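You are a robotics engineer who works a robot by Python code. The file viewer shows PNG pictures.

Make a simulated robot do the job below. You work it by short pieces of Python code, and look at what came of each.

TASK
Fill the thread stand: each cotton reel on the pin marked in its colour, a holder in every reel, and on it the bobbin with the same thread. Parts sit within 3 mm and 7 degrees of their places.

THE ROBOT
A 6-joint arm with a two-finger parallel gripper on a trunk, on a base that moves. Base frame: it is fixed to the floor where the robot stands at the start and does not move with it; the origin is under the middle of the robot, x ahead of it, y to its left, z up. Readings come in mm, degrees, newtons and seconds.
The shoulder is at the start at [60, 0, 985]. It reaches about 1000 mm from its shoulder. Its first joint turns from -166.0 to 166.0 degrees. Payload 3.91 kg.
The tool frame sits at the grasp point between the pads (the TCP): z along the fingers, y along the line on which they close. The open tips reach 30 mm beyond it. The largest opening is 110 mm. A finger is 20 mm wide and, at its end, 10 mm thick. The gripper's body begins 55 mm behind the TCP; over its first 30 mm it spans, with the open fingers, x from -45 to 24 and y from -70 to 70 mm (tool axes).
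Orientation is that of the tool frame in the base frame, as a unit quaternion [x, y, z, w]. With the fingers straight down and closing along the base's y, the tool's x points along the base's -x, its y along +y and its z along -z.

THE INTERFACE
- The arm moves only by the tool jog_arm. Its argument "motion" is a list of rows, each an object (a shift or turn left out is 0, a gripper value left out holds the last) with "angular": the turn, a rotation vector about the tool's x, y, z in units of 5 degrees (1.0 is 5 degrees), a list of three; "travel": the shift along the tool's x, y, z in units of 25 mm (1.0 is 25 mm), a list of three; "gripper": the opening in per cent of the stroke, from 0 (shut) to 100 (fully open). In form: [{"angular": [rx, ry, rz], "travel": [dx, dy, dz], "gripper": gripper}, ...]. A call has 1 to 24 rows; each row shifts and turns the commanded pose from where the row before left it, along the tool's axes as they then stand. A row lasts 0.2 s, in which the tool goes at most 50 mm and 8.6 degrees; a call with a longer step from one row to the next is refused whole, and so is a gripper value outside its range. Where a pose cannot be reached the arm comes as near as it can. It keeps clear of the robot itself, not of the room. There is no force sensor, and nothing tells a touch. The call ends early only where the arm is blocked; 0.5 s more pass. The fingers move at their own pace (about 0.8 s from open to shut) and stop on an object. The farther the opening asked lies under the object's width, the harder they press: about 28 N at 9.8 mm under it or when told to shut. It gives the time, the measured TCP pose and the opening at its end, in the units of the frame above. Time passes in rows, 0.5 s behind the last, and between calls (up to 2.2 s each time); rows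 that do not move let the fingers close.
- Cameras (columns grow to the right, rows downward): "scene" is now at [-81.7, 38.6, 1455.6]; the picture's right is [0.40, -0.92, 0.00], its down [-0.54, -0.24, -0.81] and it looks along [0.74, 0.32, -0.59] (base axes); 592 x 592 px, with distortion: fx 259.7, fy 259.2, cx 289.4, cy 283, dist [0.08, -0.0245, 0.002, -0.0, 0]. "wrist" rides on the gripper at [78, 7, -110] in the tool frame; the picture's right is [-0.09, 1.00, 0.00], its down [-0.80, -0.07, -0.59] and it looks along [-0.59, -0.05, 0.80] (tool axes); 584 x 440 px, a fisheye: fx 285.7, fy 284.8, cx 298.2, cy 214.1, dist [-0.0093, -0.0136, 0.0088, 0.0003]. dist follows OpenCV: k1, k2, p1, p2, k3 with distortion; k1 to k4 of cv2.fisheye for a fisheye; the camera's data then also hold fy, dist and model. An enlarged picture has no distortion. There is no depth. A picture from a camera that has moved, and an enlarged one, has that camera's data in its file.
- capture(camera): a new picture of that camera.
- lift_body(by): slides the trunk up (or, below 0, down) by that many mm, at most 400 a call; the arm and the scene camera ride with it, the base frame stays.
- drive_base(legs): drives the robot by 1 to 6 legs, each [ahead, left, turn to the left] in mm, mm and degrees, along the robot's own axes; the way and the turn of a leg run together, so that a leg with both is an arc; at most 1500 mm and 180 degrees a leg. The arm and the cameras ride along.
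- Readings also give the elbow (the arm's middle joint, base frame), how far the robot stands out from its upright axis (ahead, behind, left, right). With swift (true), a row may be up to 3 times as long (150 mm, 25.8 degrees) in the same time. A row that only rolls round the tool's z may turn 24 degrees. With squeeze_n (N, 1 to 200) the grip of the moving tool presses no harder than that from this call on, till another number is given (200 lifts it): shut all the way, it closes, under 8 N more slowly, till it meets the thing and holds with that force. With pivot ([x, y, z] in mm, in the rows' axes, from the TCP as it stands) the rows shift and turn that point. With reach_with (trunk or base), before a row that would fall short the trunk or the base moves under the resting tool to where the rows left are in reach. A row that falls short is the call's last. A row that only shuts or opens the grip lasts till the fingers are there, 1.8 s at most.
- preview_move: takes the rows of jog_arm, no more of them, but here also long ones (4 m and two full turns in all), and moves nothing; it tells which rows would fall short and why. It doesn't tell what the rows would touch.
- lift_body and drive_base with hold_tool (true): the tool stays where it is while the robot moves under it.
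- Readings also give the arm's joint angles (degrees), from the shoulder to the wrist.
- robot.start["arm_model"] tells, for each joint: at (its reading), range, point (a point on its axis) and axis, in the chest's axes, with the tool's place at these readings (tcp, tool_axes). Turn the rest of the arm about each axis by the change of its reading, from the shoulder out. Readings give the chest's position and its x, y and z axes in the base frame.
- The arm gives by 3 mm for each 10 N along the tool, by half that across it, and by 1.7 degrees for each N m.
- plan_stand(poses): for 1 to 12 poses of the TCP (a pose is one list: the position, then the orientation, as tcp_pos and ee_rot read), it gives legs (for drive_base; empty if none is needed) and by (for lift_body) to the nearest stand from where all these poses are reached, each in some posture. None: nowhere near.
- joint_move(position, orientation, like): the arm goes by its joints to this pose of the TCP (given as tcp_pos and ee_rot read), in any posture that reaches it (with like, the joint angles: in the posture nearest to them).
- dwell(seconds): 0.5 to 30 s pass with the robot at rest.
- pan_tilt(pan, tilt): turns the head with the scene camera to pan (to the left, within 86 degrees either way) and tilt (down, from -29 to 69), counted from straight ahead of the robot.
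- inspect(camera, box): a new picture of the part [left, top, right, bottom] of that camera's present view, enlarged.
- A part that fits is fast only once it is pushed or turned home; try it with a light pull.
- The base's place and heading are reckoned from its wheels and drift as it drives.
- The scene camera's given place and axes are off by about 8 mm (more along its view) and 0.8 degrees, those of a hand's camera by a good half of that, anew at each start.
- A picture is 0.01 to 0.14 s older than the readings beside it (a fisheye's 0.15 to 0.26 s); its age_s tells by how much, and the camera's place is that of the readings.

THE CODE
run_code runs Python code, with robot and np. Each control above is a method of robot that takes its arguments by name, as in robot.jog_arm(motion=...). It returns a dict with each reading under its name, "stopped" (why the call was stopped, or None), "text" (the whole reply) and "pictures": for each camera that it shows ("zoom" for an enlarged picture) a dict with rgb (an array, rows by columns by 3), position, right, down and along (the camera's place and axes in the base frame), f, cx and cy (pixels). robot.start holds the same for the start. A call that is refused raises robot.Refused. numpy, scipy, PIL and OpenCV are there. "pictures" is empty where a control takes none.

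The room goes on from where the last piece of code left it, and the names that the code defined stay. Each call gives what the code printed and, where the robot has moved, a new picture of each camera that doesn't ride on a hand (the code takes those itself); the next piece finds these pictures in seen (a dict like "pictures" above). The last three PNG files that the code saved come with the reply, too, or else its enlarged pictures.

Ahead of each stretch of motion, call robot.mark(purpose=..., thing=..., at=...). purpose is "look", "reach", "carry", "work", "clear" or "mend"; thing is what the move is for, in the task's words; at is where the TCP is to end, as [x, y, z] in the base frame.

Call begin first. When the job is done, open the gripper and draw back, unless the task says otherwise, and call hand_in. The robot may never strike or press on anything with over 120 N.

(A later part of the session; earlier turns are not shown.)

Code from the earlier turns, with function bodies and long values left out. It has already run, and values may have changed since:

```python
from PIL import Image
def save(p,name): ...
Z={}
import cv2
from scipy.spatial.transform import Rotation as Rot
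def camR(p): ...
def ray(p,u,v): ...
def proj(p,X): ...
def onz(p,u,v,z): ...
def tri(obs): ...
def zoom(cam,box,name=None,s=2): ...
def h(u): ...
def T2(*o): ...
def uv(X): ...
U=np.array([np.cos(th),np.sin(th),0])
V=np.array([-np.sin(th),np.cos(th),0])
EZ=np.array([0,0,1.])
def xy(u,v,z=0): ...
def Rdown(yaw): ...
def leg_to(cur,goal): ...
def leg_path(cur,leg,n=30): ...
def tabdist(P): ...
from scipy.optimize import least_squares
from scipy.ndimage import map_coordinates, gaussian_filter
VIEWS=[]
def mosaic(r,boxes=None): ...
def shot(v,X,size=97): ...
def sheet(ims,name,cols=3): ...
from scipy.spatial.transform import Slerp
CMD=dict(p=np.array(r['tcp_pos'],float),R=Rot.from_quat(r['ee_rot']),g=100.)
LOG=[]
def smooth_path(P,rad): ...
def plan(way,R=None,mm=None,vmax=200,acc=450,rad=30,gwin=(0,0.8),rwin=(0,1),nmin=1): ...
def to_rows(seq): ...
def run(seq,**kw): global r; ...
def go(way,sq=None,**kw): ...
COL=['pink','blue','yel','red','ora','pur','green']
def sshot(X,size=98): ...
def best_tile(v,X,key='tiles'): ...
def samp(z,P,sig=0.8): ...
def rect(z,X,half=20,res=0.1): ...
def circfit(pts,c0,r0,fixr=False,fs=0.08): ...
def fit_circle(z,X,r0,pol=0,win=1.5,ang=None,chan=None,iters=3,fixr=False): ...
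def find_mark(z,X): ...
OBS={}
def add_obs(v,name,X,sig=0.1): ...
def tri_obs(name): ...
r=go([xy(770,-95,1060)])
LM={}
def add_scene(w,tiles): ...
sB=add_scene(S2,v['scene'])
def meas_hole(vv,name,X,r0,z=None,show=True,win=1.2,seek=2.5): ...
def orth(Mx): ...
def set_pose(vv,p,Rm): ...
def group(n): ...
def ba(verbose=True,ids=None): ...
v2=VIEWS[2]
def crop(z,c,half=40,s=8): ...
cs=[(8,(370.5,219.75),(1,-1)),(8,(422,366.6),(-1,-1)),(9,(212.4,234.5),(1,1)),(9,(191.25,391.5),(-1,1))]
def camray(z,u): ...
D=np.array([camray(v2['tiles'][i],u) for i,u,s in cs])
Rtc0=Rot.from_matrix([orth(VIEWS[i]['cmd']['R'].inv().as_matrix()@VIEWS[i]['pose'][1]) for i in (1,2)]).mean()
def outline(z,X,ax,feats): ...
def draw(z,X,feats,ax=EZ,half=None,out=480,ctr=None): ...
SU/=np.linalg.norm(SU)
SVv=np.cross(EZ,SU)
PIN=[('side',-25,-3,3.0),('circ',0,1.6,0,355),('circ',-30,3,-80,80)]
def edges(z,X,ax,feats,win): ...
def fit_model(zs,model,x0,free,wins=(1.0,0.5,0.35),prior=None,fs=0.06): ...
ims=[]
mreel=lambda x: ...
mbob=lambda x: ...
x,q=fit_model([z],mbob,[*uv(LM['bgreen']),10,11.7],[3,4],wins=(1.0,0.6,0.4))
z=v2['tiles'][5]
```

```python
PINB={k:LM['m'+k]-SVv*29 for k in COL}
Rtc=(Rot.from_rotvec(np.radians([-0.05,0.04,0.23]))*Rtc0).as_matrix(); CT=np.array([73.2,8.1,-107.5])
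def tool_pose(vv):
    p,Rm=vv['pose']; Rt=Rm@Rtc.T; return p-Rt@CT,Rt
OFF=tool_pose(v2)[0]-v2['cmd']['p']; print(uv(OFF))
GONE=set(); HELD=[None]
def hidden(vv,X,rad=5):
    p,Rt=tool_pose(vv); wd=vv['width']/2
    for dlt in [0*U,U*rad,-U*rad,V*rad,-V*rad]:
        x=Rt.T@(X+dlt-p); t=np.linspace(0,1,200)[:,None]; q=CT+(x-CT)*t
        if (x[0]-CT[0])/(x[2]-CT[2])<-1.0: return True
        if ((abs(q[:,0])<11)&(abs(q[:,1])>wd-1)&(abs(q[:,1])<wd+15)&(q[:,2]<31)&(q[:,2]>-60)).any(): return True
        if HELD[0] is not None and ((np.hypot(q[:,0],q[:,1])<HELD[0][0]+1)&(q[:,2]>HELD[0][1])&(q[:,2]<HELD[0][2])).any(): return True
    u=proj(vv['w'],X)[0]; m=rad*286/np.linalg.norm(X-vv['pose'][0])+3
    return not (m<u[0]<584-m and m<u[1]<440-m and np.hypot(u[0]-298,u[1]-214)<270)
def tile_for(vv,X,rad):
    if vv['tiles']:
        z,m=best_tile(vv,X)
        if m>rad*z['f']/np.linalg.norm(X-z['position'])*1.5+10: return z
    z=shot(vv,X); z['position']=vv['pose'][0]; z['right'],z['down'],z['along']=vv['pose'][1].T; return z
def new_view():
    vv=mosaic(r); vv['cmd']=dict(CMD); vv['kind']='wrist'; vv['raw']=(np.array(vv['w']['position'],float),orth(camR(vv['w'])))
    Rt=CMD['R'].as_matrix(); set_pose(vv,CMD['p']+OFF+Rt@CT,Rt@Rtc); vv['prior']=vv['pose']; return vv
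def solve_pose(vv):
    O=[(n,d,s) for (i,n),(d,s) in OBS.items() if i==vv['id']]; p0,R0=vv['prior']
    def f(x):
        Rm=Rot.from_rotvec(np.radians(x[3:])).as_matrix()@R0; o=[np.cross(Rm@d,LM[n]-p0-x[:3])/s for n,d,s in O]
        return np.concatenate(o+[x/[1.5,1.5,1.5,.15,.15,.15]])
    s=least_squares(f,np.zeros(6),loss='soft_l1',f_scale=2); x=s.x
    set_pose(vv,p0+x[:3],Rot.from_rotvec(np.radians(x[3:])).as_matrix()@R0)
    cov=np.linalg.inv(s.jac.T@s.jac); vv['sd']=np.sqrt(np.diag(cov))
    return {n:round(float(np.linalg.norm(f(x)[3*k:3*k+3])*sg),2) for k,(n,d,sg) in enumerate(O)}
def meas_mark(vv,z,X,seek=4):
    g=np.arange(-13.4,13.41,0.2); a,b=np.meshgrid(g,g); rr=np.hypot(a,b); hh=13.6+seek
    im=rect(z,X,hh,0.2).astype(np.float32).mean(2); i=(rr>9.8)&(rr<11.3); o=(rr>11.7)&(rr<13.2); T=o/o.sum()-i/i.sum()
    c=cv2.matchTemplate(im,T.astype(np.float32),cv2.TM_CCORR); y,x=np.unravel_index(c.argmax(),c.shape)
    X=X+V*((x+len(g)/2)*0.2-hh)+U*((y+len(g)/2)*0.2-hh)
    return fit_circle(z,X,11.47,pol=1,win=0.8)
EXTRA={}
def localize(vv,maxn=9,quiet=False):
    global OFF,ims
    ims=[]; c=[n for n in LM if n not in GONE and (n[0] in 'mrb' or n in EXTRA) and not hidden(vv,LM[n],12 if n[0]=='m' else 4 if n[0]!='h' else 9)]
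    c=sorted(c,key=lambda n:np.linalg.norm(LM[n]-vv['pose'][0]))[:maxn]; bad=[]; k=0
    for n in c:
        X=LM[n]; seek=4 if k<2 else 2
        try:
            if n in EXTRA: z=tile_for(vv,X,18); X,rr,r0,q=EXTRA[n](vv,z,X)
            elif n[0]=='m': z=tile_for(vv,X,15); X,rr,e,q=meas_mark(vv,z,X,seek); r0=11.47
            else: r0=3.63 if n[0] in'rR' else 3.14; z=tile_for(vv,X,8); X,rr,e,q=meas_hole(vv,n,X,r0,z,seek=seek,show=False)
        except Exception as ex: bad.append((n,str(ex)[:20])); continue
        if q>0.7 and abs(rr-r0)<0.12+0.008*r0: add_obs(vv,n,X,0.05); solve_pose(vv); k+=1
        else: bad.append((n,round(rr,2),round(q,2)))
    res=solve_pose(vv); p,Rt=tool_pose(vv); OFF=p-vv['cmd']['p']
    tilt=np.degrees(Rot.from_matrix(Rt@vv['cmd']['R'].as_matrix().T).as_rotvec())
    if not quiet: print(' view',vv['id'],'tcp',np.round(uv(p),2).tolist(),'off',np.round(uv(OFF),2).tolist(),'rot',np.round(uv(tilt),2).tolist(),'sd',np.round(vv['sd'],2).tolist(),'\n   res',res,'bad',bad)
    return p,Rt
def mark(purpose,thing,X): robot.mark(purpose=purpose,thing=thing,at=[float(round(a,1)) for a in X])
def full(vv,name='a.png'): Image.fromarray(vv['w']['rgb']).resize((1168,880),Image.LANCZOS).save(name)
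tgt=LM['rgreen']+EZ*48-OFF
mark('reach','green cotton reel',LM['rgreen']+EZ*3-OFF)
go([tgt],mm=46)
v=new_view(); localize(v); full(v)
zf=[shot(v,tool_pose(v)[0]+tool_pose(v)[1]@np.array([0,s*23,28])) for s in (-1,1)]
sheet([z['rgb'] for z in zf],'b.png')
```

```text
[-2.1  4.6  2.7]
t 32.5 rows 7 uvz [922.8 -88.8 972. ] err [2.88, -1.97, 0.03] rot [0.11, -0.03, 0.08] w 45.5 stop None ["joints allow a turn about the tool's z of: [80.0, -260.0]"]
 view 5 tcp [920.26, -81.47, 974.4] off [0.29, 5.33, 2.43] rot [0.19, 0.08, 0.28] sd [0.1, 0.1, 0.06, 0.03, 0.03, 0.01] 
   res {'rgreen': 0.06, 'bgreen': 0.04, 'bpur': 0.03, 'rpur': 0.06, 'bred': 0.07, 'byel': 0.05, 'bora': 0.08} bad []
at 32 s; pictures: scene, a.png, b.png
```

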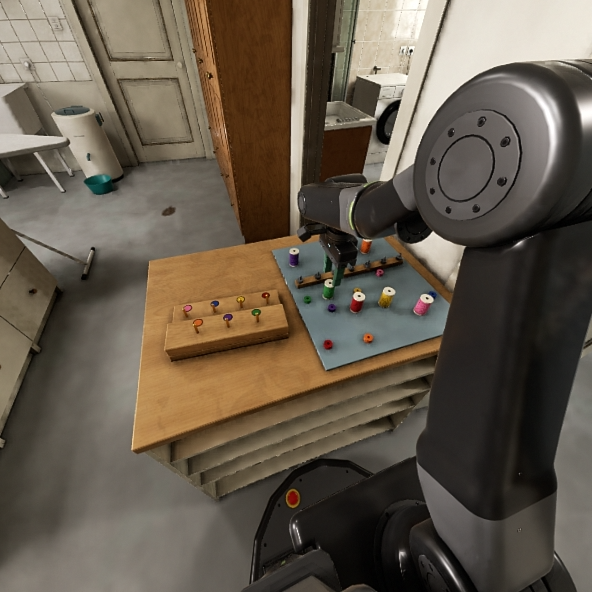

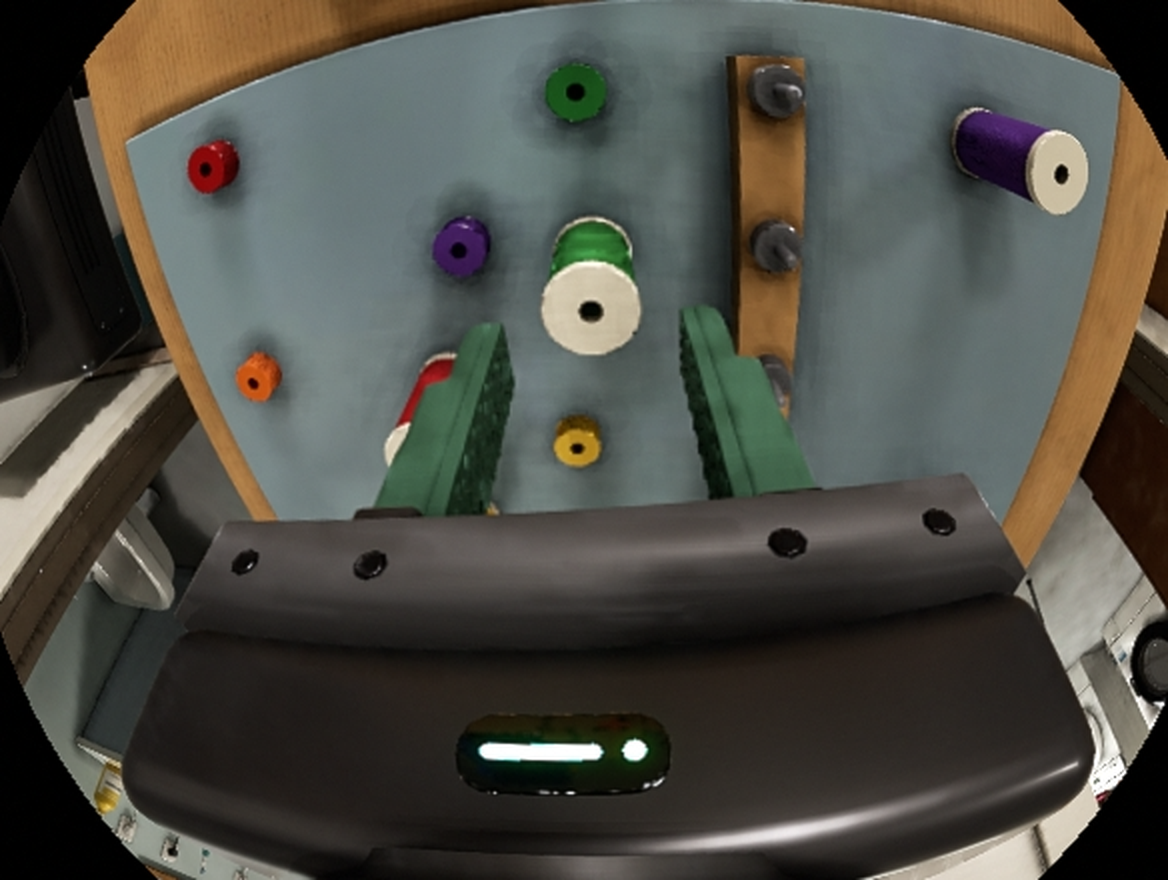

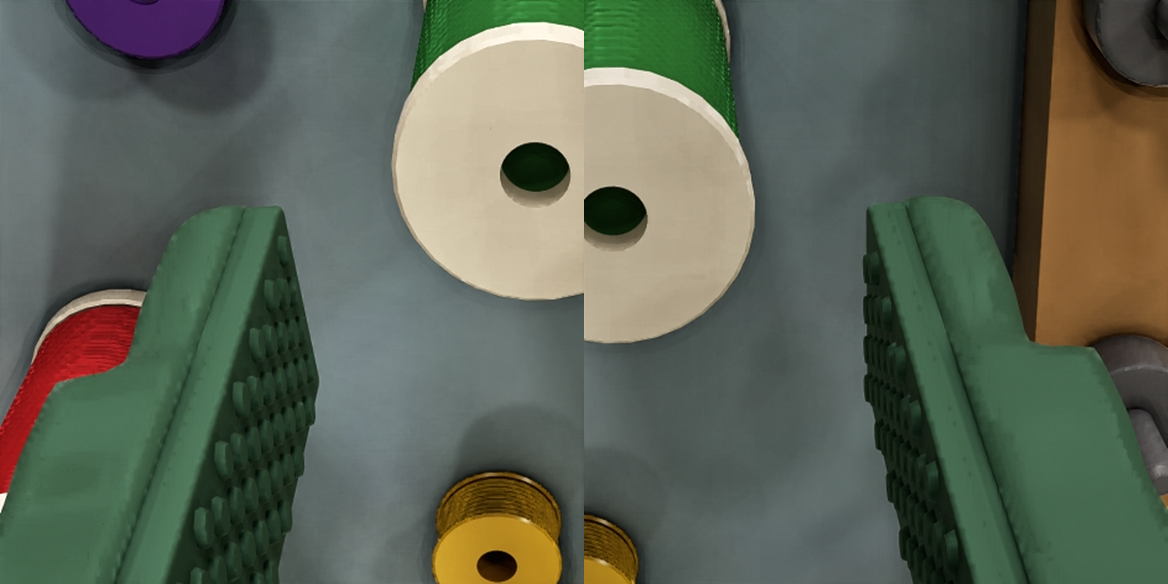

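```python
D2=np.array([camray(zf[0],(282,206)),camray(zf[1],(867-584,207))])
for w2 in (45.5,46):
    def f(x):
        Rr=Rot.from_rotvec(np.radians(x[4:7]))*Rtc0
        Pn=np.array([[s[0]*x[3],s[1]*(55+x[7]),30] for i,u,s in cs]+[[x[3],s*(w2/2+x[7]),30] for s in(-1,1)])-x[:3]
        return np.r_[np.cross(Rr.apply(np.r_[D,D2]),Pn).ravel()/0.05,x[4:7]/0.3]
    s=least_squares(f,[78,7,-110,10,0,0,0,0.5]); print(w2,np.round(s.x,2).tolist(),np.round(abs(s.fun[:18]).max()*0.05,2))
he,GZ=ba()
for i in (1,2,5):
    vv=VIEWS[i]; p,Rt=tool_pose(vv); print(i,uv(p-vv['cmd']['p']),uv(p-vv['tcp']),np.round(uv(np.degrees(Rot.from_matrix(Rt@vv['cmd']['R'].as_matrix().T).as_rotvec())),2).tolist())
```

```text
45.5 [73.04, 7.77, -106.93, 9.62, -0.15, -0.01, 0.17, 0.86] 0.1
46 [72.48, 7.71, -105.87, 9.54, -0.15, -0.01, 0.17, 0.42] 0.1
he [5.84, 1.71, 0.56, 0.07, -0.46, 0.28] {'b': 883.29, 'mL': 885.59, 'mU': 915.58, 'r': 926.61}
0 wrist [0.02, 0.76, 0.22, -0.04, -0.04, -0.04] n 6 rms 0.04 max 0.06
1 wrist [0.22, -0.63, 0.44, -0.07, 0.09, 0.1] n 7 rms 0.03 max 0.05
2 wrist [-0.9, -0.77, -1.12, 0.1, -0.01, -0.02] n 7 rms 0.01 max 0.02
3 scene [-14.36, -1.44, 9.75, -0.54, 0.56, -0.1] n 20 rms 0.07 max 0.13
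4 scene [-12.43, -2.03, 8.78, -0.61, 0.2, -0.4] n 19 rms 0.06 max 0.12
5 wrist [0.97, 0.76, 0.37, 0.02, -0.07, -0.01] n 7 rms 0.01 max 0.02
1 [-0.9  4.   3. ] [-3.9  4.7  3.4] [-0.09, -0.12, -0.1]
2 [-2.8  2.1  2.6] [-5.8  3.3  4.6] [-0.09, 0.1, -0.07]
5 [-0.5  1.8  2.4] [-3.4  3.8  2.3] [0.19, 0.06, -0.05]
at 32 s; pictures: none, as the robot has not moved
```

```python
Rtc=(Rot.from_rotvec(np.radians([-0.15,-0.01,0.17]))*Rtc0).as_matrix(); CT=np.array([73.0,7.75,-106.9])
SU=(LM['mred']-LM['mpink']); SU/=np.linalg.norm(SU); SVv=np.cross(EZ,SU)
PINB={k:LM['m'+k]-SVv*29 for k in COL}
for n in ('h0','h1','h6'): LM.pop(n,None)
OFF=tool_pose(v)[0]-v['cmd']['p']
tgt=LM['rgreen']+EZ*3
go([tgt-OFF],vmax=100,acc=250)
v=new_view(); p,Rt=localize(v); print('reel in tool',Rt.T@(LM['rgreen']-p))
```

```text
t 34.0 rows 5 uvz [920.4 -88.5 926.7] err [2.6, -0.94, 0.02] rot [0.25, 0.05, 0.08] w 45.5 stop None ["joints allow a turn about the tool's z of: [80.0, -260.0]"]
 view 6 tcp [916.31, -84.9, 930.15] off [-1.49, 2.66, 3.47] rot [0.15, -0.01, -0.09] sd [0.11, 0.16, 0.12, 0.05, 0.04, 0.02] 
   res {'rgreen': 0.03, 'bgreen': 0.06, 'bpur': 0.06, 'bred': 0.04, 'bora': 0.07} bad []
reel in tool [-0.7 -0.8  3.5]
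at 34 s; pictures: scene, 082_zoom.png, 083_zoom.png, 084_zoom.png
```

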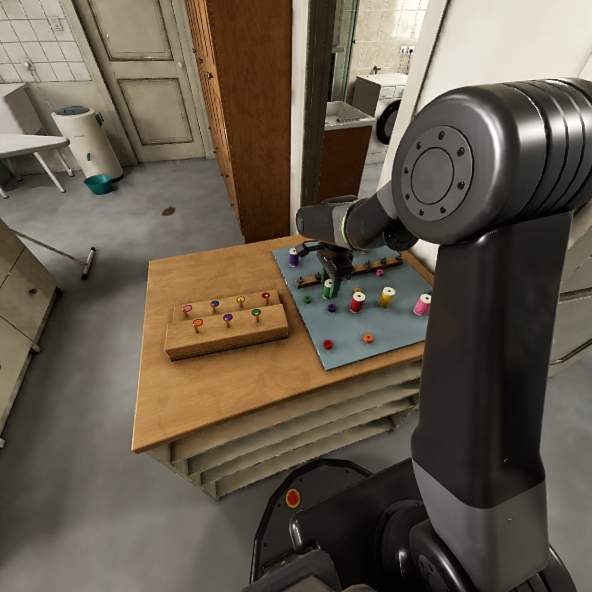

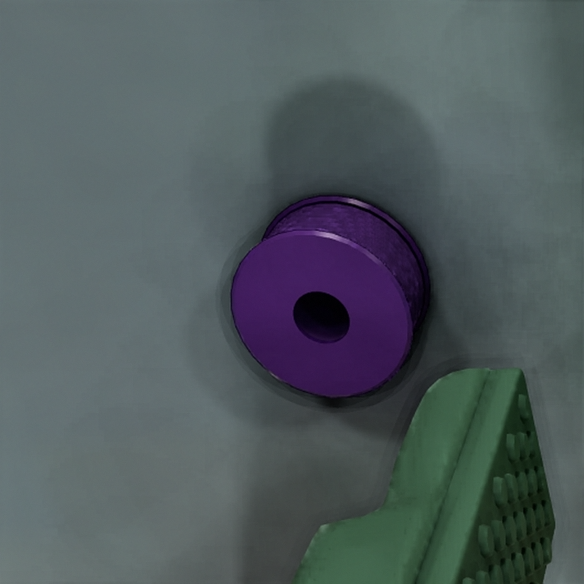

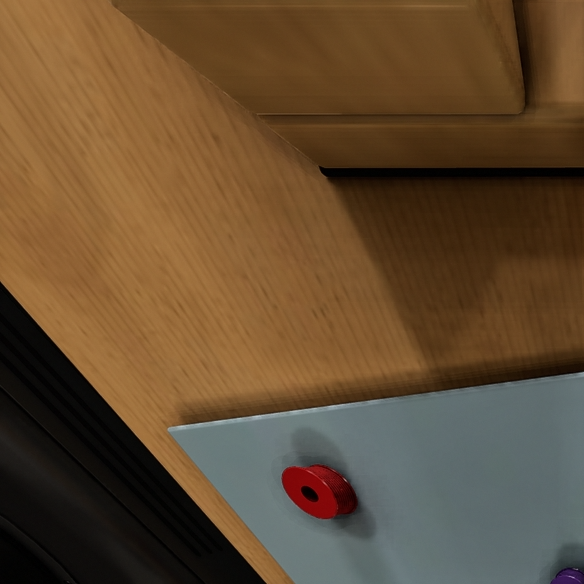

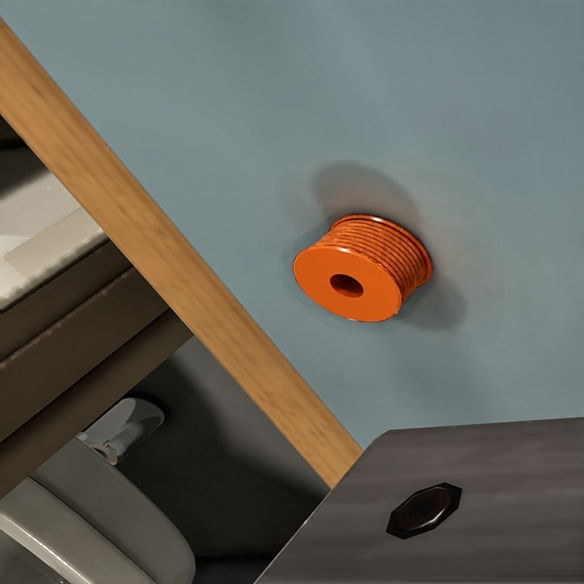

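```python
v=new_view(); p,Rt=localize(v); print('reel in tool',Rt.T@(LM['rgreen']-p))
def grip(mm,sq=None):
    return run([(CMD['p'],CMD['R'],mm/110*100)],**({} if sq is None else dict(squeeze_n=sq)))
grip(0,12)
GONE.add('rgreen')
v=new_view(); p,Rt=localize(v); 
def mreel_t(x): 
    ax=Rot.from_rotvec(np.radians(x[3]*U+x[4]*V)).apply(EZ)
    return (xy(*x[:3]),ax,[('circ',0,3.63,0,355,1),('circ',-0.35,14.82,130,230),('circ',-54.74,14.82,-60,60),('circ',-3,14.85,-45,45)][:3])
z=shot(v,LM['rgreen']-EZ*15,size=120); set_pose(v,*v['pose'])
x,q=fit_model([z],mreel_t,[*uv(LM['rgreen']),0,0],[0,1,2,3,4],wins=(1.5,0.8,0.4)); print(np.round(x,2).tolist(),q,np.round(uv(LM['rgreen']),2).tolist()); print('in tool',np.round(Rt.T@(xy(*x[:3])-p),2).tolist())
X,ax,ft=mreel_t(x); Image.fromarray(draw(z,X,ft,ax,out=800)).save('a.png')
```

```text
view 7 tcp [916.34, -84.9, 930.12] off [-1.46, 2.66, 3.44] rot [0.15, -0.0, -0.1] sd [0.11, 0.16, 0.12, 0.05, 0.04, 0.02] 
   res {'rgreen': 0.02, 'bgreen': 0.05, 'bpur': 0.05, 'bred': 0.05, 'bora': 0.06} bad []
reel in tool [-0.7 -0.8  3.5]
t 35.3 rows 1 uvz [919.9 -88.3 927.1] err [2.12, -0.75, 0.42] rot [-0.11, 0.03, -0.03] w 29.6 stop None ["joints allow a turn about the tool's z of: [80.0, -260.0]"]
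 view 8 tcp [916.83, -85.05, 929.75] off [-0.97, 2.52, 3.07] rot [-0.01, -0.1, -0.09] sd [0.13, 0.2, 0.21, 0.07, 0.05, 0.02] 
   res {'bgreen': 0.03, 'bpur': 0.04, 'bred': 0.05, 'bora': 0.06} bad []
[916.78, -85.03, 926.87, -0.02, -0.14] {0: (0.02, 0.92), 1: (-0.03, 0.95), 2: (0.0, 1.0)} [917.01, -85.68, 926.61]
in tool [0.06, 0.02, 2.88]
at 35 s; pictures: scene, a.png
```

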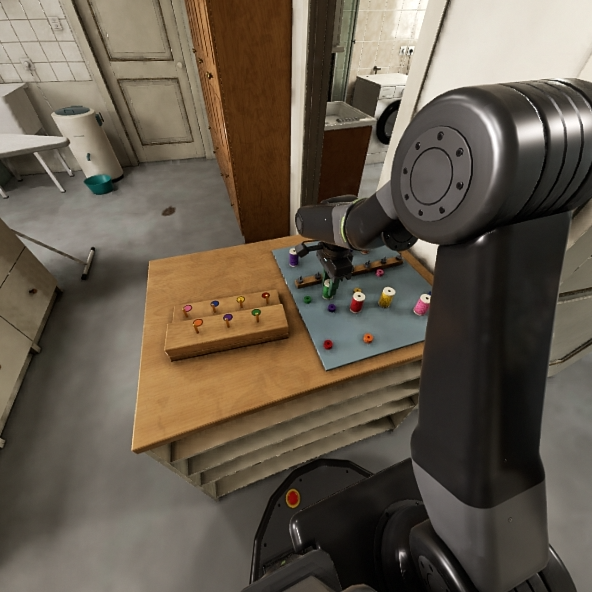

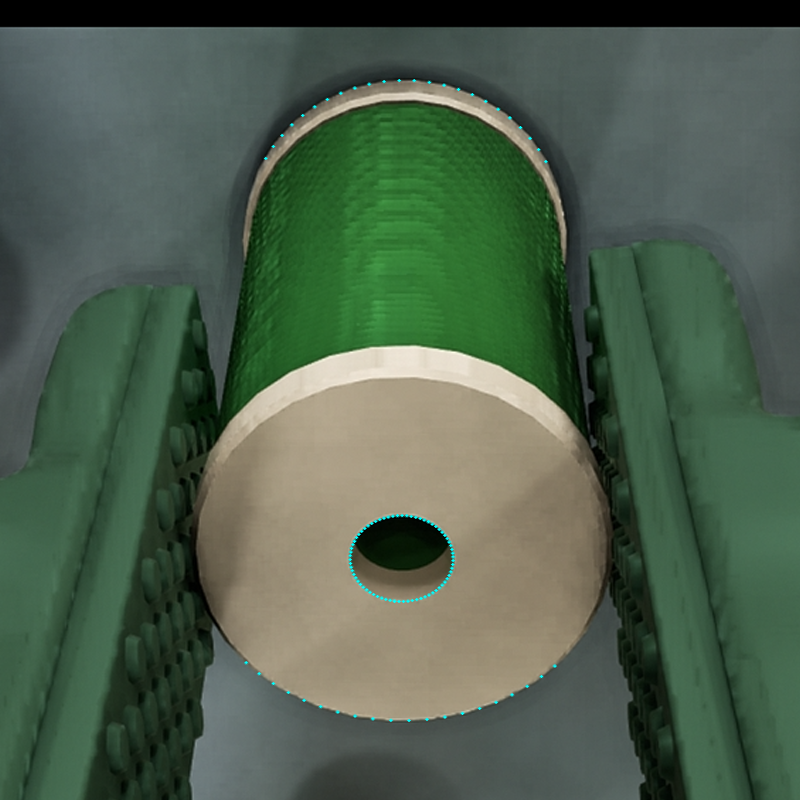

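```python
def to_tool(vv,X,ax):
    p,Rt=tool_pose(vv); return Rt.T@(X-p),Rt.T@ax
def fit_held_reel(vv,xt,axt,name=None):
    p,Rt=tool_pose(vv); X0=p+Rt@xt; a0=Rt@axt
    z=shot(vv,X0-a0*15,size=120); set_pose(vv,*vv['pose'])
    def m(x):
        ax=Rot.from_rotvec(np.radians(x[3]*U+x[4]*V)).apply(a0)
        return (X0+xy(*x[:3]),ax,[('circ',0,3.65,0,355,1),('circ',-0.35,14.8,130,230),('circ',-54.74,14.82,-60,60)])
    x,q=fit_model([z],m,np.zeros(5),range(5),wins=(1.5,0.8,0.4),prior=lambda x:x/[3,3,0.5,3,3]); X,ax,ft=m(x)
    if name: Image.fromarray(draw(z,X,ft,ax,out=600)).save(name)
    xt2,axt2=to_tool(vv,X,ax); print('  held: shift',np.round(x,2).tolist(),q,'in tool',np.round(xt2,2).tolist(),'tilt',np.round(np.degrees(uv(ax)[:2]),2).tolist())
    return xt2,axt2,X,ax
HX,HA=to_tool(v,X,ax); HELD[0]=(15,HX[2],HX[2]+55)
OFFS={}  # measured offsets by place
def off_at(X):
    L=[(tool_pose(vv)[0],tool_pose(vv)[0]-vv['cmd']['p']) for vv in VIEWS if vv['kind']=='wrist' and 'cmd' in vv and 'pose' in vv and not vv.get('bad')]
    P=np.array([a for a,b in L]); O=np.array([b for a,b in L]); w=1/(np.linalg.norm(P-X,axis=1)+25)**3
    return (O*w[:,None]).sum(0)/w.sum()
def tcp_for(Xpart,xt): return Xpart-CMD['R'].apply(xt)
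k='green'
seat=tcp_for(PINB[k]+EZ*55,HX); hov=seat+EZ*42; o=off_at(hov)
mark('carry','green cotton reel to the green pin',seat-o)
p0=CMD['p']; top=hov[2]-o[2]+8
go([np.r_[p0[:2],top],np.r_[(hov-o)[:2],top]+U*12,hov-o],rad=[75,20])
v=new_view(); p,Rt=localize(v)
HX,HA,X,ax=fit_held_reel(v,HX,HA,'b.png'); print('bottom minus pin',np.round(uv(X-ax*55-PINB[k]),2).tolist())
z=sshot(PINB[k]+EZ*45); Image.fromarray(z['rgb']).save('c.png'); full(v)
```

```text
t 37.8 rows 10 uvz [ 703.4 -146.3 1012. ] err [2.0, -0.55, -0.17] rot [0.03, 0.11, -0.17] w 29.5 stop None ["joints allow a turn about the tool's z of: [50.0, -280.0]"]
 view 9 tcp [700.23, -142.36, 1016.08] off [-1.19, 3.35, 3.91] rot [-0.12, -0.13, -0.14] sd [0.3, 0.22, 0.23, 0.06, 0.08, 0.03] 
   res {'mpur': 0.03, 'mgreen': 0.01, 'myel': 0.05, 'mred': 0.04} bad []
  held: shift [-0.0, -0.04, 0.02, -0.01, 0.04] {0: (0.01, 0.93), 1: (-0.01, 1.0), 2: (-0.0, 1.0)} in tool [0.06, -0.02, 2.87] tilt [-0.13, 0.13]
bottom minus pin [0.96, 0.27, 42.62]
at 38 s; pictures: scene, b.png, c.png, a.png
```

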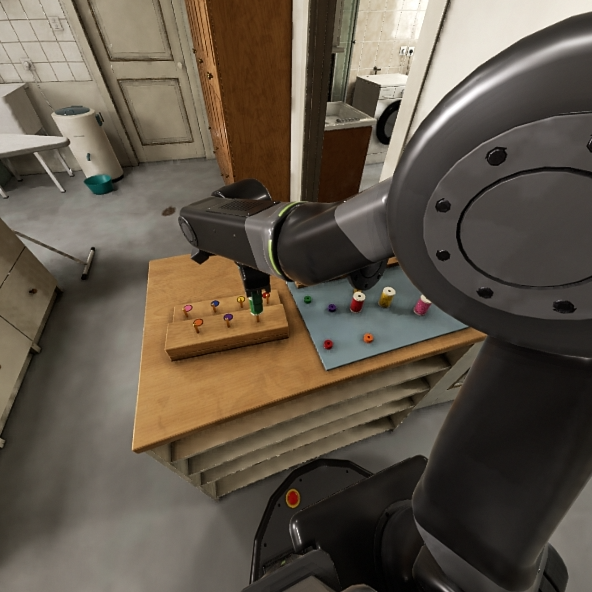

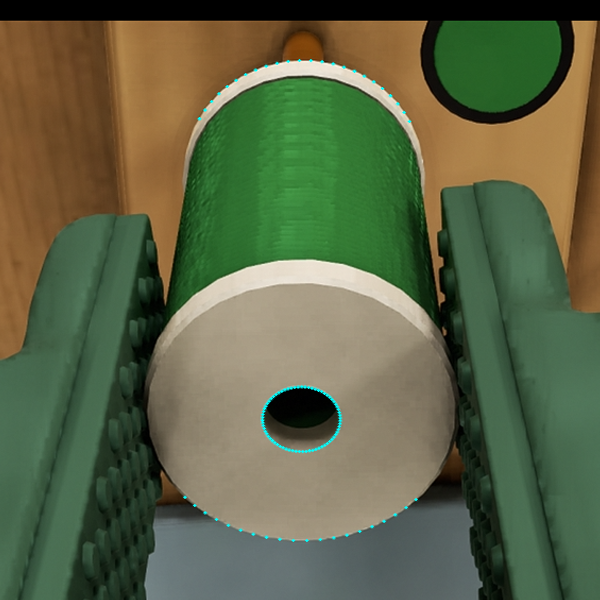

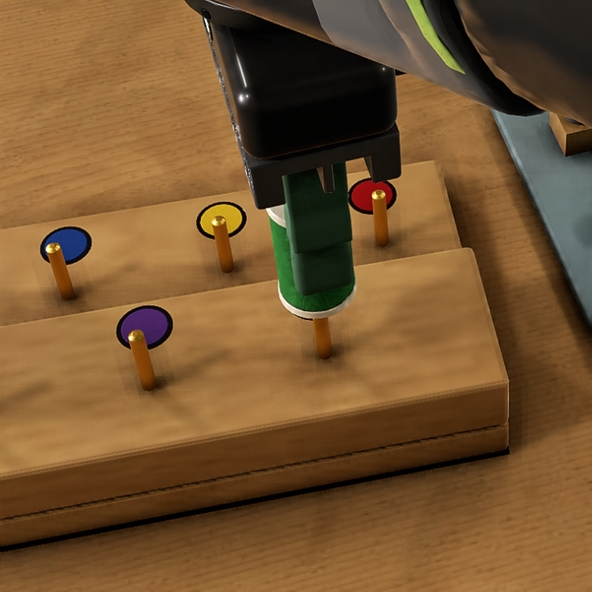

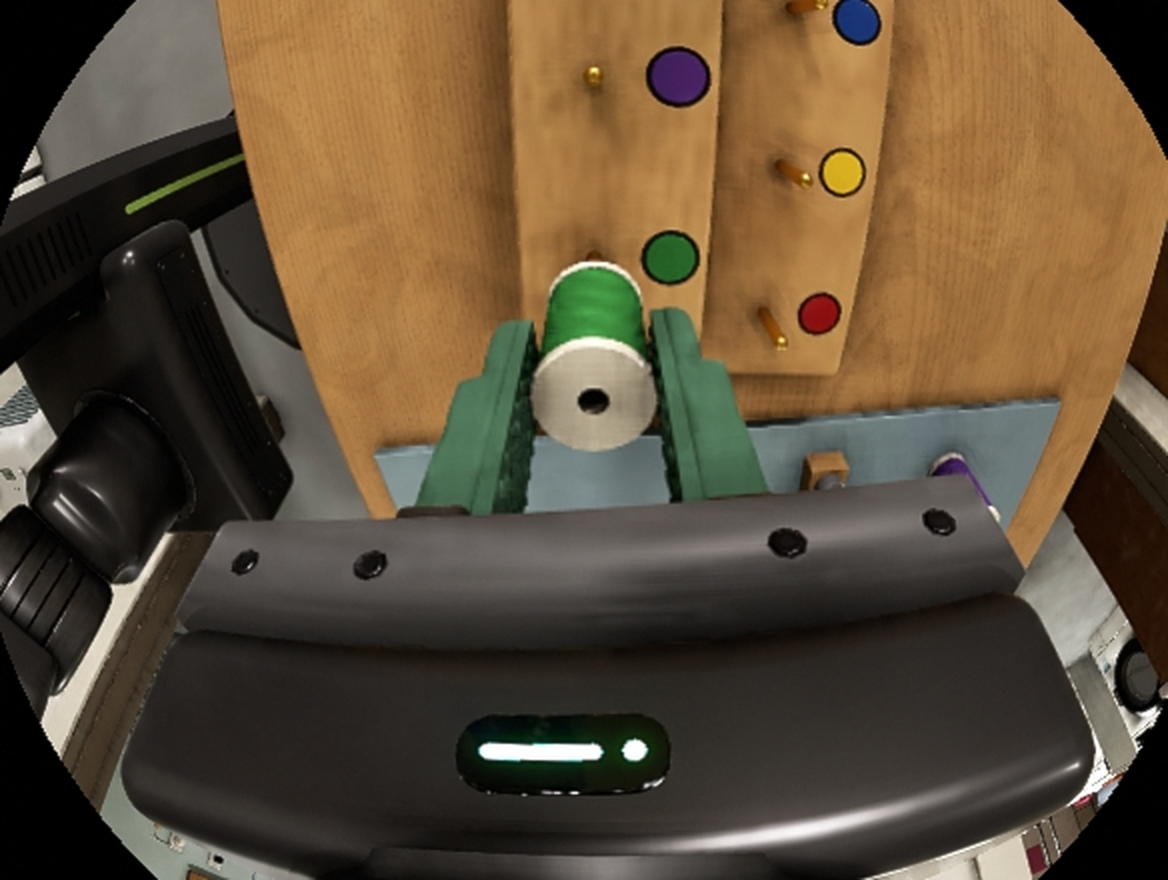

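```python
def insert(d,first=4,vmax=60,acc=200):
    """d: wanted shift; the sideways part is done in the first mm"""
    p0=CMD['p']; return go([p0+np.r_[d[:2],-first],p0+d],vmax=vmax,acc=acc,rad=2)
insert(PINB[k]-EZ*0.4-(X-ax*55))
v=new_view(); p,Rt=localize(v)
HX,HA,X,ax=fit_held_reel(v,HX,HA,'b.png'); print('bottom minus pin',np.round(uv(X-ax*55-PINB[k]),2).tolist())
z=sshot(PINB[k]+EZ*25); Image.fromarray(z['rgb']).save('c.png')
```

```text
t 39.1 rows 6 uvz [ 701.6 -147.2  969.3] err [1.14, -1.25, 0.16] rot [0.17, 0.19, -0.17] w 29.5 stop None ["joints allow a turn about the tool's z of: [50.0, -280.0]"]
 view 10 tcp [698.58, -143.21, 975.84] off [-1.87, 2.78, 6.69] rot [0.03, 0.04, -0.16] sd [0.59, 0.46, 0.48, 0.14, 0.13, 0.09] 
   res {'myel': 0.02, 'mred': 0.02} bad [('mpur', np.float64(11.25), 1.0)]
  held: shift [0.01, 0.03, -0.03, 0.05, -0.08] {0: (0.01, 0.94), 1: (-0.01, 0.95), 2: (0.0, 1.0)} in tool [0.06, 0.01, 2.9] tilt [-0.05, -0.06]
bottom minus pin [-0.77, -0.35, 2.35]
at 39 s; pictures: scene, b.png, c.png
```

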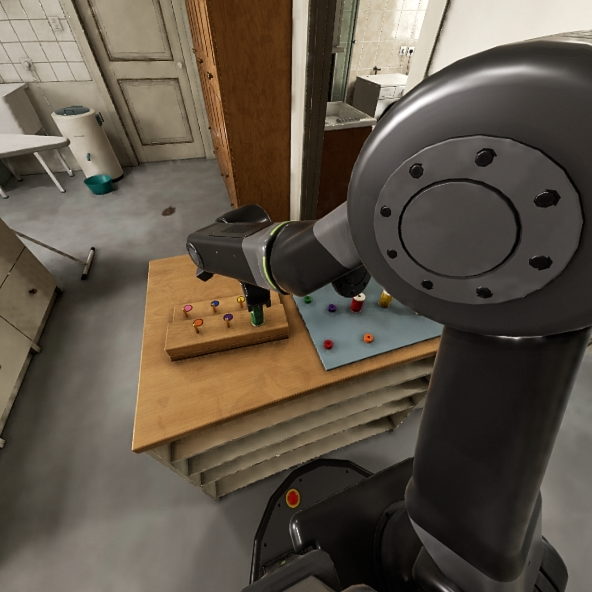

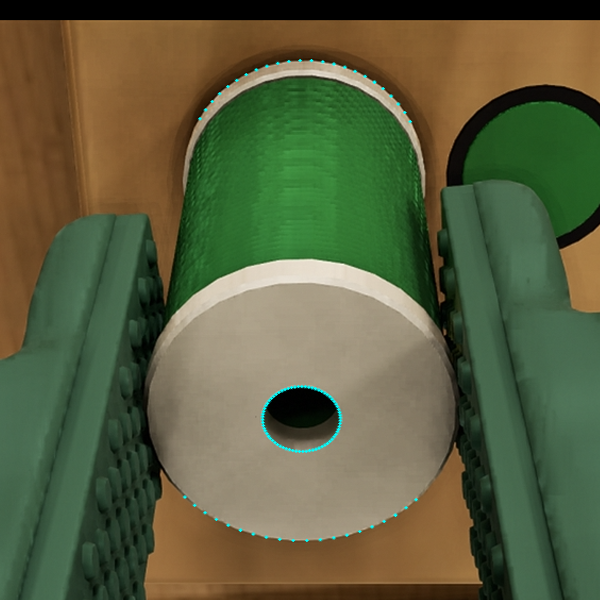

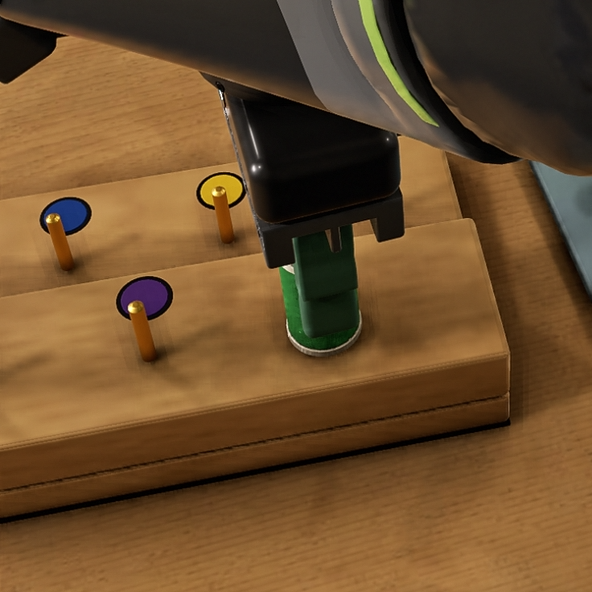

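```python
VIEWS[10]['bad']=True
v=new_view(); p,Rt=localize(v)
HX,HA,X,ax=fit_held_reel(v,HX,HA); print('bottom minus pin',np.round(uv(X-ax*55-PINB[k]),2).tolist())
print(v['raw'][0],VIEWS[10]['raw'][0],VIEWS[9]['raw'][0])
z=sshot(PINB[k]+EZ*15,50); Image.fromarray(z['rgb']).resize((1000,1000),Image.LANCZOS).save('c.png')
```

```text
view 11 tcp [698.76, -143.3, 975.76] off [-1.69, 2.69, 6.62] rot [0.07, 0.11, -0.13] sd [0.27, 0.31, 0.43, 0.12, 0.09, 0.04] 
   res {'mpur': 0.01, 'myel': 0.03, 'mred': 0.02} bad []
  held: shift [0.01, -0.0, -0.01, 0.0, 0.0] {0: (0.01, 0.94), 1: (-0.01, 0.95), 2: (0.0, 1.0)} in tool [0.05, 0.01, 2.91] tilt [0.03, -0.11]
bottom minus pin [-0.65, -0.39, 2.27]
[ 599.4  220.6 1078.5] [ 599.4  220.6 1078.5] [ 601.5  222.2 1122.6]
at 39 s; pictures: c.png
```

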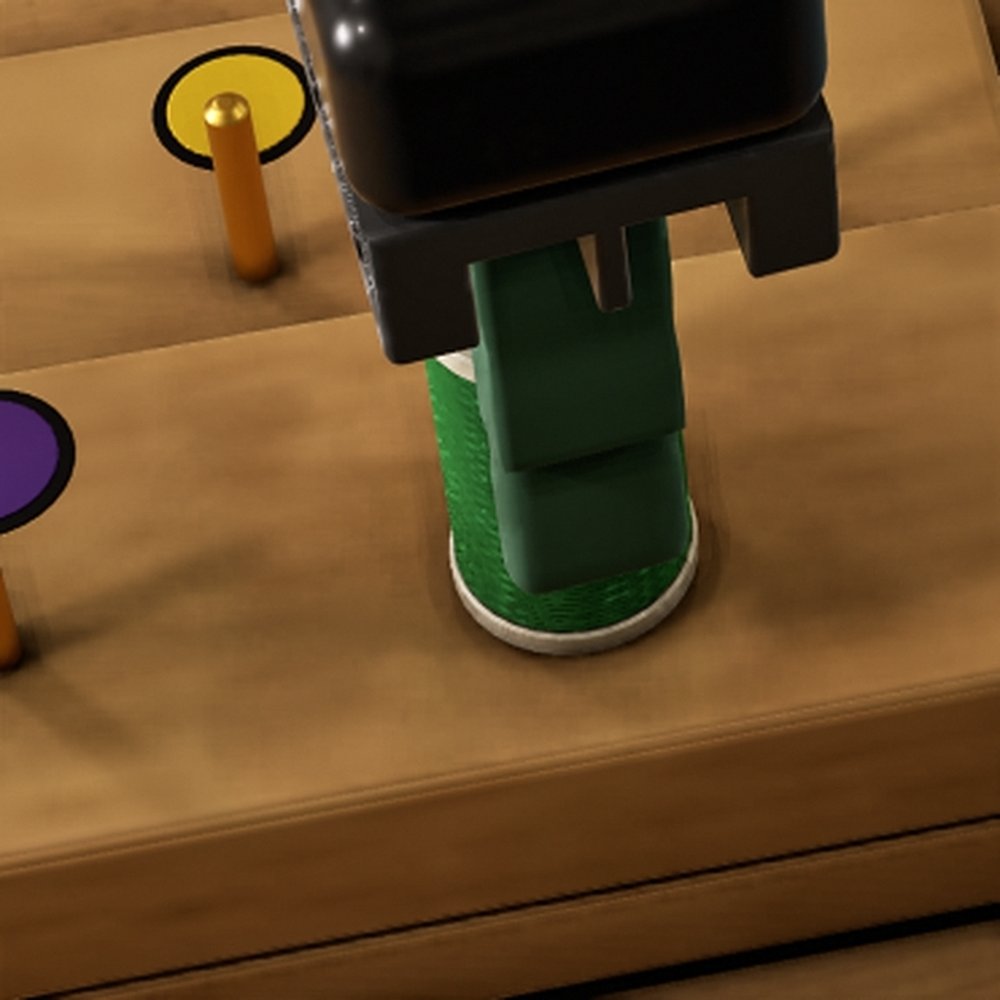

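```python
SC=dict(p=VIEWS[4]['pose'][0]-VIEWS[4]['raw'][0],R=VIEWS[4]['pose'][1]@VIEWS[4]['raw'][1].T)
def scene_view(names=None,quiet=False):
    w=robot.capture(camera='scene')['pictures']['scene']; s=dict(w=w,tiles=[],id=len(VIEWS),kind='scene'); VIEWS.append(s)
    s['raw']=(np.array(w['position'],float),orth(camR(w))); set_pose(s,*VIEWS[4]['pose']); s['prior']=s['pose']; bad=[]
    for n in names:
        X=LM[n]; z=stile(s,X,16)
        try:
            if n[0]=='m': X,rr,e,q=meas_mark(s,z,X,3); r0=11.47
            else: r0=3.63 if n[0] in 'rR' else 3.14; X,rr,e,q=meas_hole(s,n,X,r0,z,seek=2.5,show=False)
        except Exception: continue
        if q>0.55 and abs(rr-r0)<0.2: add_obs(s,n,X,0.1)
        else: bad.append((n,round(rr,2),round(q,2)))
    res=solve_pose(s)
    if not quiet: print(' scene',s['id'],uv(s['pose'][0]-s['prior'][0]),res,bad)
    return s
def stile(s,X,rad):
    if s['tiles']:
        z,m=best_tile(s,X)
        if m>rad*2.6+10: return z
    u=proj(s['w'],X)[0]; l=int(round(u[0]-49)); t=int(round(u[1]-49))
    z=robot.inspect(camera='scene',box=[l,t,l+98,t+98])['pictures']['zoom']; s['tiles'].append(z); set_pose(s,*s['pose']); return z
s=scene_view(['mpur','myel','mblue','mora','mpink','bred','bgreen','bpur'])
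z=stile(s,PINB[k],20); zw=v['tiles'][-1]
m=lambda x:(PINB[k]+xy(*x[:3]),EZ,[('circ',0.26,14.82,-70,70)])
x,q=fit_model([z,zw],m,[0,0,1.],range(3),wins=(1.2,0.6,0.4)); print(np.round(x,2).tolist(),q)
sheet([draw(zz,*m(x)[::2],out=700) for zz in (z,zw)],'a.png')
for l in LOG[-3:]: print(l['r']['joint angles'],l['r']['chest position'],l['r']['chest axes'],l['r']['trunk travel left (down, up)'])
```

```text
scene 12 [-0.2  0.2 -0.1] {'mpur': 0.02, 'myel': 0.04, 'mblue': 0.02, 'mora': 0.07, 'mpink': 0.03, 'bred': 0.07, 'bgreen': 0.01, 'bpur': 0.05} []
[-0.72, -0.38, 2.53] {0: (0.01, 0.71)}
[-89.1, 39.2, 0.0, 79.7, 0.0, 61.1, 90.6] [1005.7, -81.8, 985.3] [[0.8257, 0.5642, 0.0004], [-0.5642, 0.8257, -0.0019], [-0.0014, 0.0013, 1.0]] [-400.0, 140.0]
[-114.5, 29.0, 0.0, 80.5, 0.2, 70.3, 115.9] [1005.5, -82.9, 984.3] [[0.8257, 0.5642, 0.0011], [-0.5642, 0.8257, -0.0015], [-0.0018, 0.0006, 1.0]] [-400.0, 140.0]
[-114.7, 31.8, 0.0, 83.9, 0.1, 64.1, 116.2] [1005.6, -82.8, 984.4] [[0.8257, 0.5641, 0.001], [-0.5641, 0.8257, -0.0015], [-0.0017, 0.0007, 1.0]] [-400.0, 140.0]
at 39 s; pictures: a.png
```

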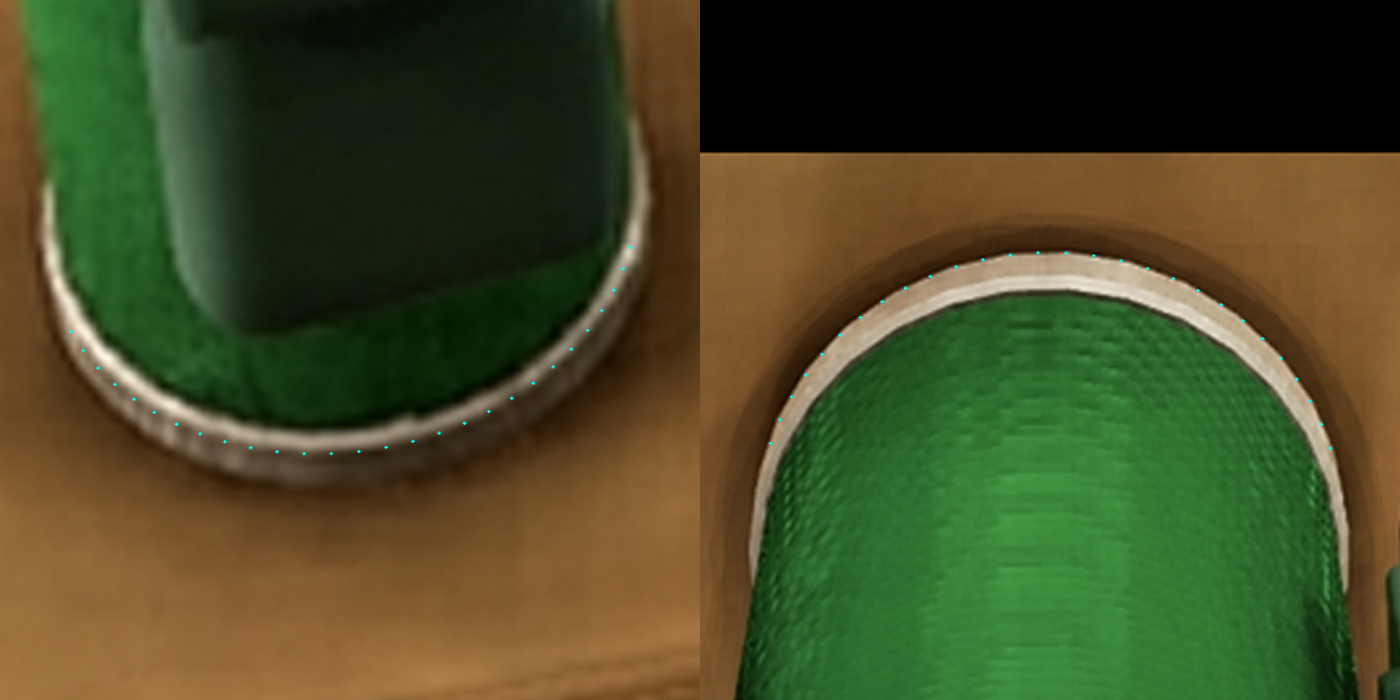

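```python
z=stile(s,PINB[k],20)
ims=[]
for zz_ in (0,2.3):
    ims.append(draw(z,PINB[k]+xy(-0.5,-0.38,zz_),[('circ',0.26,14.82,-85,85)],out=700,ctr=PINB[k],half=48))
# purple pin base as a check, and finger tip outline
ims.append(draw(z,PINB['pur'],[('circ',0,2.95,-85,85),('side',3,30,2.95)],out=700,ctr=PINB['pur']+EZ*10,half=48))
p,Rt=tool_pose(v)
im=z['rgb'].copy(); im=cv2.resize(im,None,fx=6,fy=6,interpolation=cv2.INTER_CUBIC)
for yy in (-14.75,-24.75):
    P=[p+Rt@np.array([x_,yy,30]) for x_ in np.linspace(-10,10,9)]
    for q_ in (proj(z,P)+0.5)*6-0.5: cv2.circle(im,(int(q_[0]),int(q_[1])),2,(255,0,255),-1)
c=((proj(z,PINB[k]+EZ*12)[0])*6).astype(int); ims.append(im[c[1]-350:c[1]+350,c[0]-350:c[0]+350])
sheet(ims,'a.png',2)
for n in ['mpur','myel','mred']:
    zt_,_=best_tile(v,LM[n]); X_,rr,e,q=meas_mark(v,zt_,LM[n],1); print(n,round(rr,3),e,zt_['box'],zt_['f'],zt_['cx'],zt_['cy'])
```

```text
mpur 11.45 0.019552945371554387 (302, 0, 97) 1023.1 42.4 1031.1
myel 11.442 0.019468982869314644 (393, 52, 97) 988.7 -347.9 806.6
mred 11.458 0.02015452208536761 (376, 131, 97) 1286.8 -360.0 480.6
at 39 s; pictures: a.png
```

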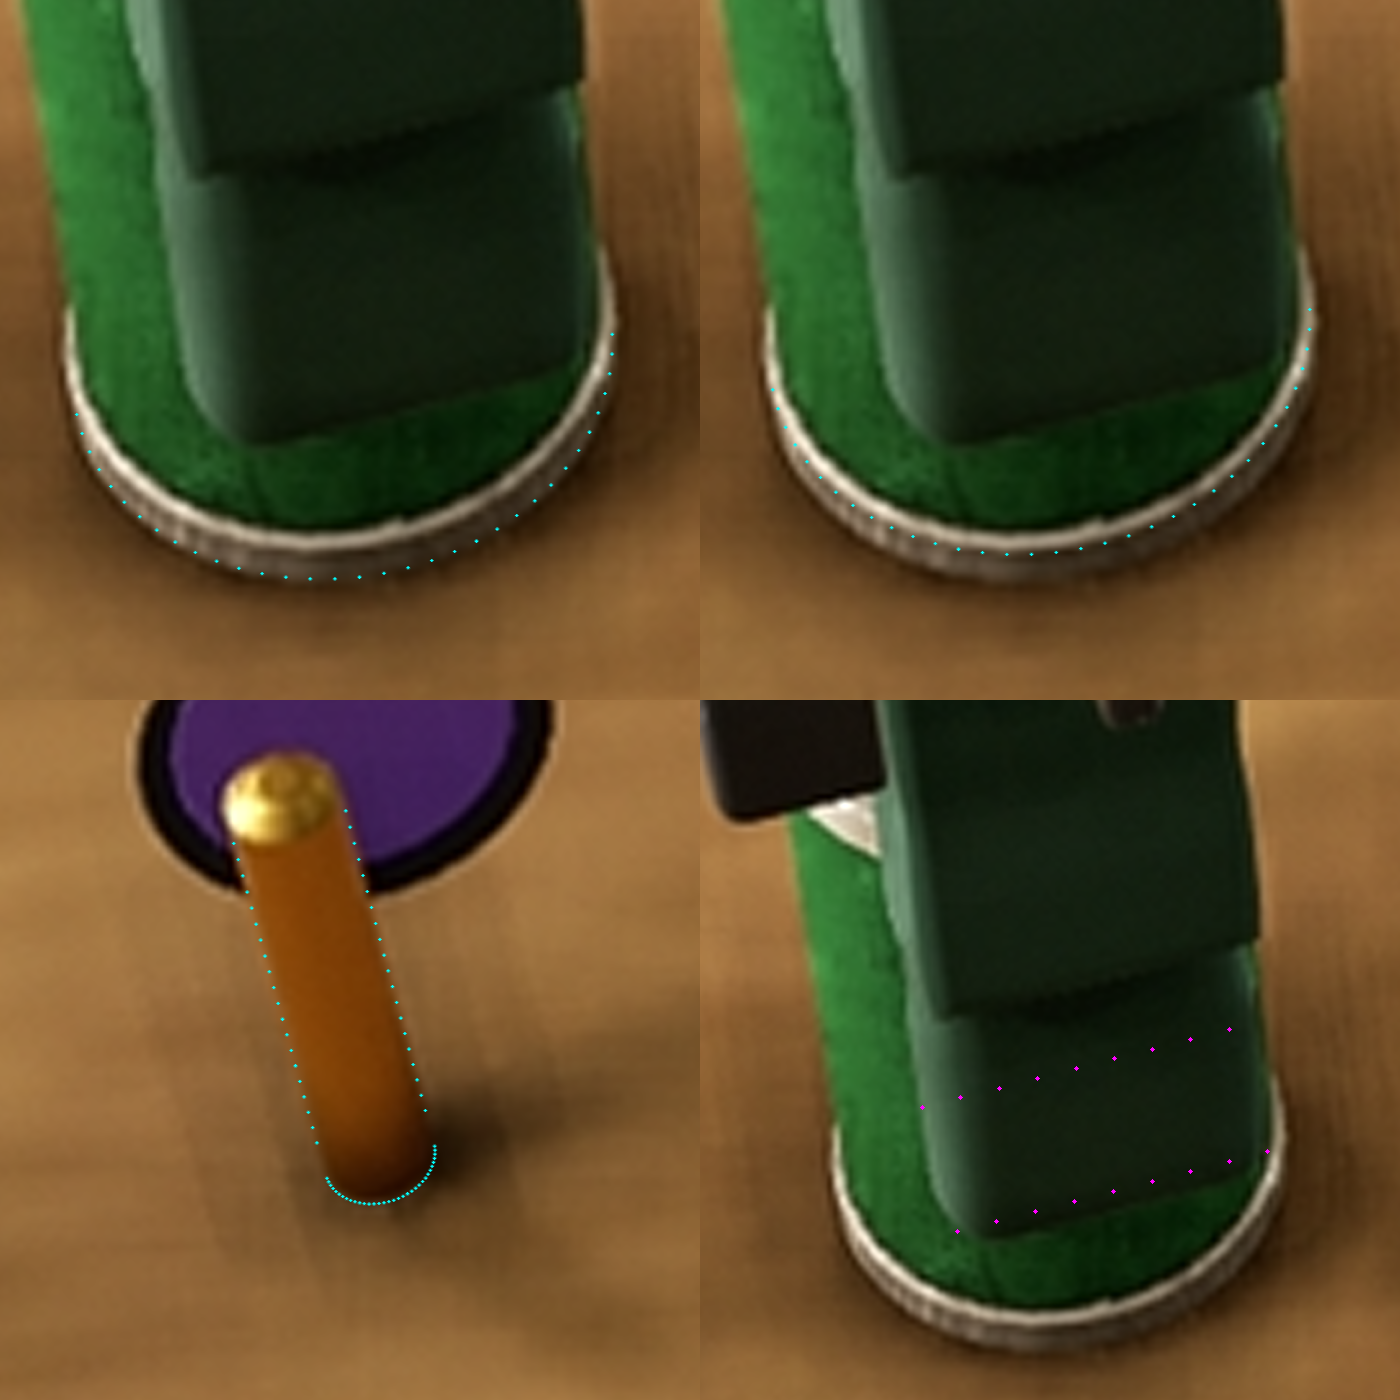

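```python
def plan(way,R=None,mm=None,vmax=220,acc=450,rad=30,gat=0.0,rwin=(0,1),settle=1):
    P=smooth_path([CMD['p']]+list(way),rad); s=np.r_[0,np.cumsum(np.linalg.norm(np.diff(P,axis=0),axis=1))]; Ls=max(s[-1],1e-6)
    R=CMD['R'] if R is None else R; ang=np.degrees((CMD['R'].inv()*R).magnitude())
    vp=min(vmax,np.sqrt(Ls*acc/1.25)); ta=vp/acc; td=1.5*ta; T=Ls/vp+(ta+td)/2
    n=max(2,int(np.ceil(T/0.2)),int(np.ceil(ang*1.5/8.0/(rwin[1]-rwin[0]))))
    t=np.linspace(0,T,600); vel=np.minimum(0.5-0.5*np.cos(np.pi*np.clip(t/ta,0,1)),0.5-0.5*np.cos(np.pi*np.clip((T-t)/td,0,1)))
    S=np.cumsum(vel); S=S/S[-1]*Ls; f=np.arange(1,n+1)/n; ss=np.interp(f*T,t,S)
    pts=np.stack([np.interp(ss,s,P[:,i]) for i in range(3)],1); pts[-1]=P[-1]
    fr=np.clip((f-rwin[0])/(rwin[1]-rwin[0]),0,1); fr=fr*fr*(3-2*fr)
    Rs=Slerp([0,1],Rot.concatenate([CMD['R'],R]))(fr)
    g1=CMD['g'] if mm is None else mm/110*100
    seq=[(pts[i],Rs[i],g1 if f[i]>gat else CMD['g']) for i in range(n)]
    return seq+[seq[-1]]*settle
for i in (1,2,5,6,7,9,10,11): VIEWS[i]['lag']=True
for i in (2,10,11): VIEWS[i]['bad']=True
NAME=dict(pink='pink',blue='blue',yel='yellow',red='red',ora='orange',pur='purple',green='green')
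mark('clear','green cotton reel',CMD['p']+EZ*40)
grip(46); HELD[0]=None
OFF=np.array([-1.2,2.8,3.5]); v=new_view(); p,Rt=localize(v)
def meas_reel(vv,X0,name=None):
    z=shot(vv,X0-EZ*15,size=120); set_pose(vv,*vv['pose'])
    def m(x):
        ax=Rot.from_rotvec(np.radians(x[3]*U+x[4]*V)).apply(EZ)
        return (X0+xy(*x[:3]),ax,[('circ',0,3.65,0,355,1),('circ',-0.35,14.8,130,230),('circ',-54.74,14.82,-60,60)])
    x,q=fit_model([z],m,np.zeros(5),range(5),wins=(1.5,0.8,0.4),prior=lambda x:x/[3,3,0.7,3,3]); X,ax,ft=m(x)
    if name: Image.fromarray(draw(z,X,ft,ax,out=600)).save(name)
    print('  reel shift',np.round(x,2).tolist(),q); return X,ax
X,ax=meas_reel(v,PINB['green']+EZ*55,'a.png'); LM['Rgreen']=X
```

```text
t 39.9 rows 1 uvz [ 702.2 -147.2  968. ] err [1.78, -1.19, -1.14] rot [0.06, 0.22, 0.3] w 46.6 stop None ["joints allow a turn about the tool's z of: [50.0, -280.0]"]
 view 13 tcp [698.35, -143.85, 971.36] off [-2.11, 2.13, 2.22] rot [-0.01, 0.11, -0.14] sd [0.25, 0.3, 0.45, 0.12, 0.08, 0.04] 
   res {'mpur': 0.01, 'myel': 0.02, 'mred': 0.01} bad []
  reel shift [-0.59, -0.48, 0.26, 0.02, 0.07] {0: (0.02, 1.0), 1: (-0.02, 1.0), 2: (0.0, 1.0)}
at 40 s; pictures: scene, a.png
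```

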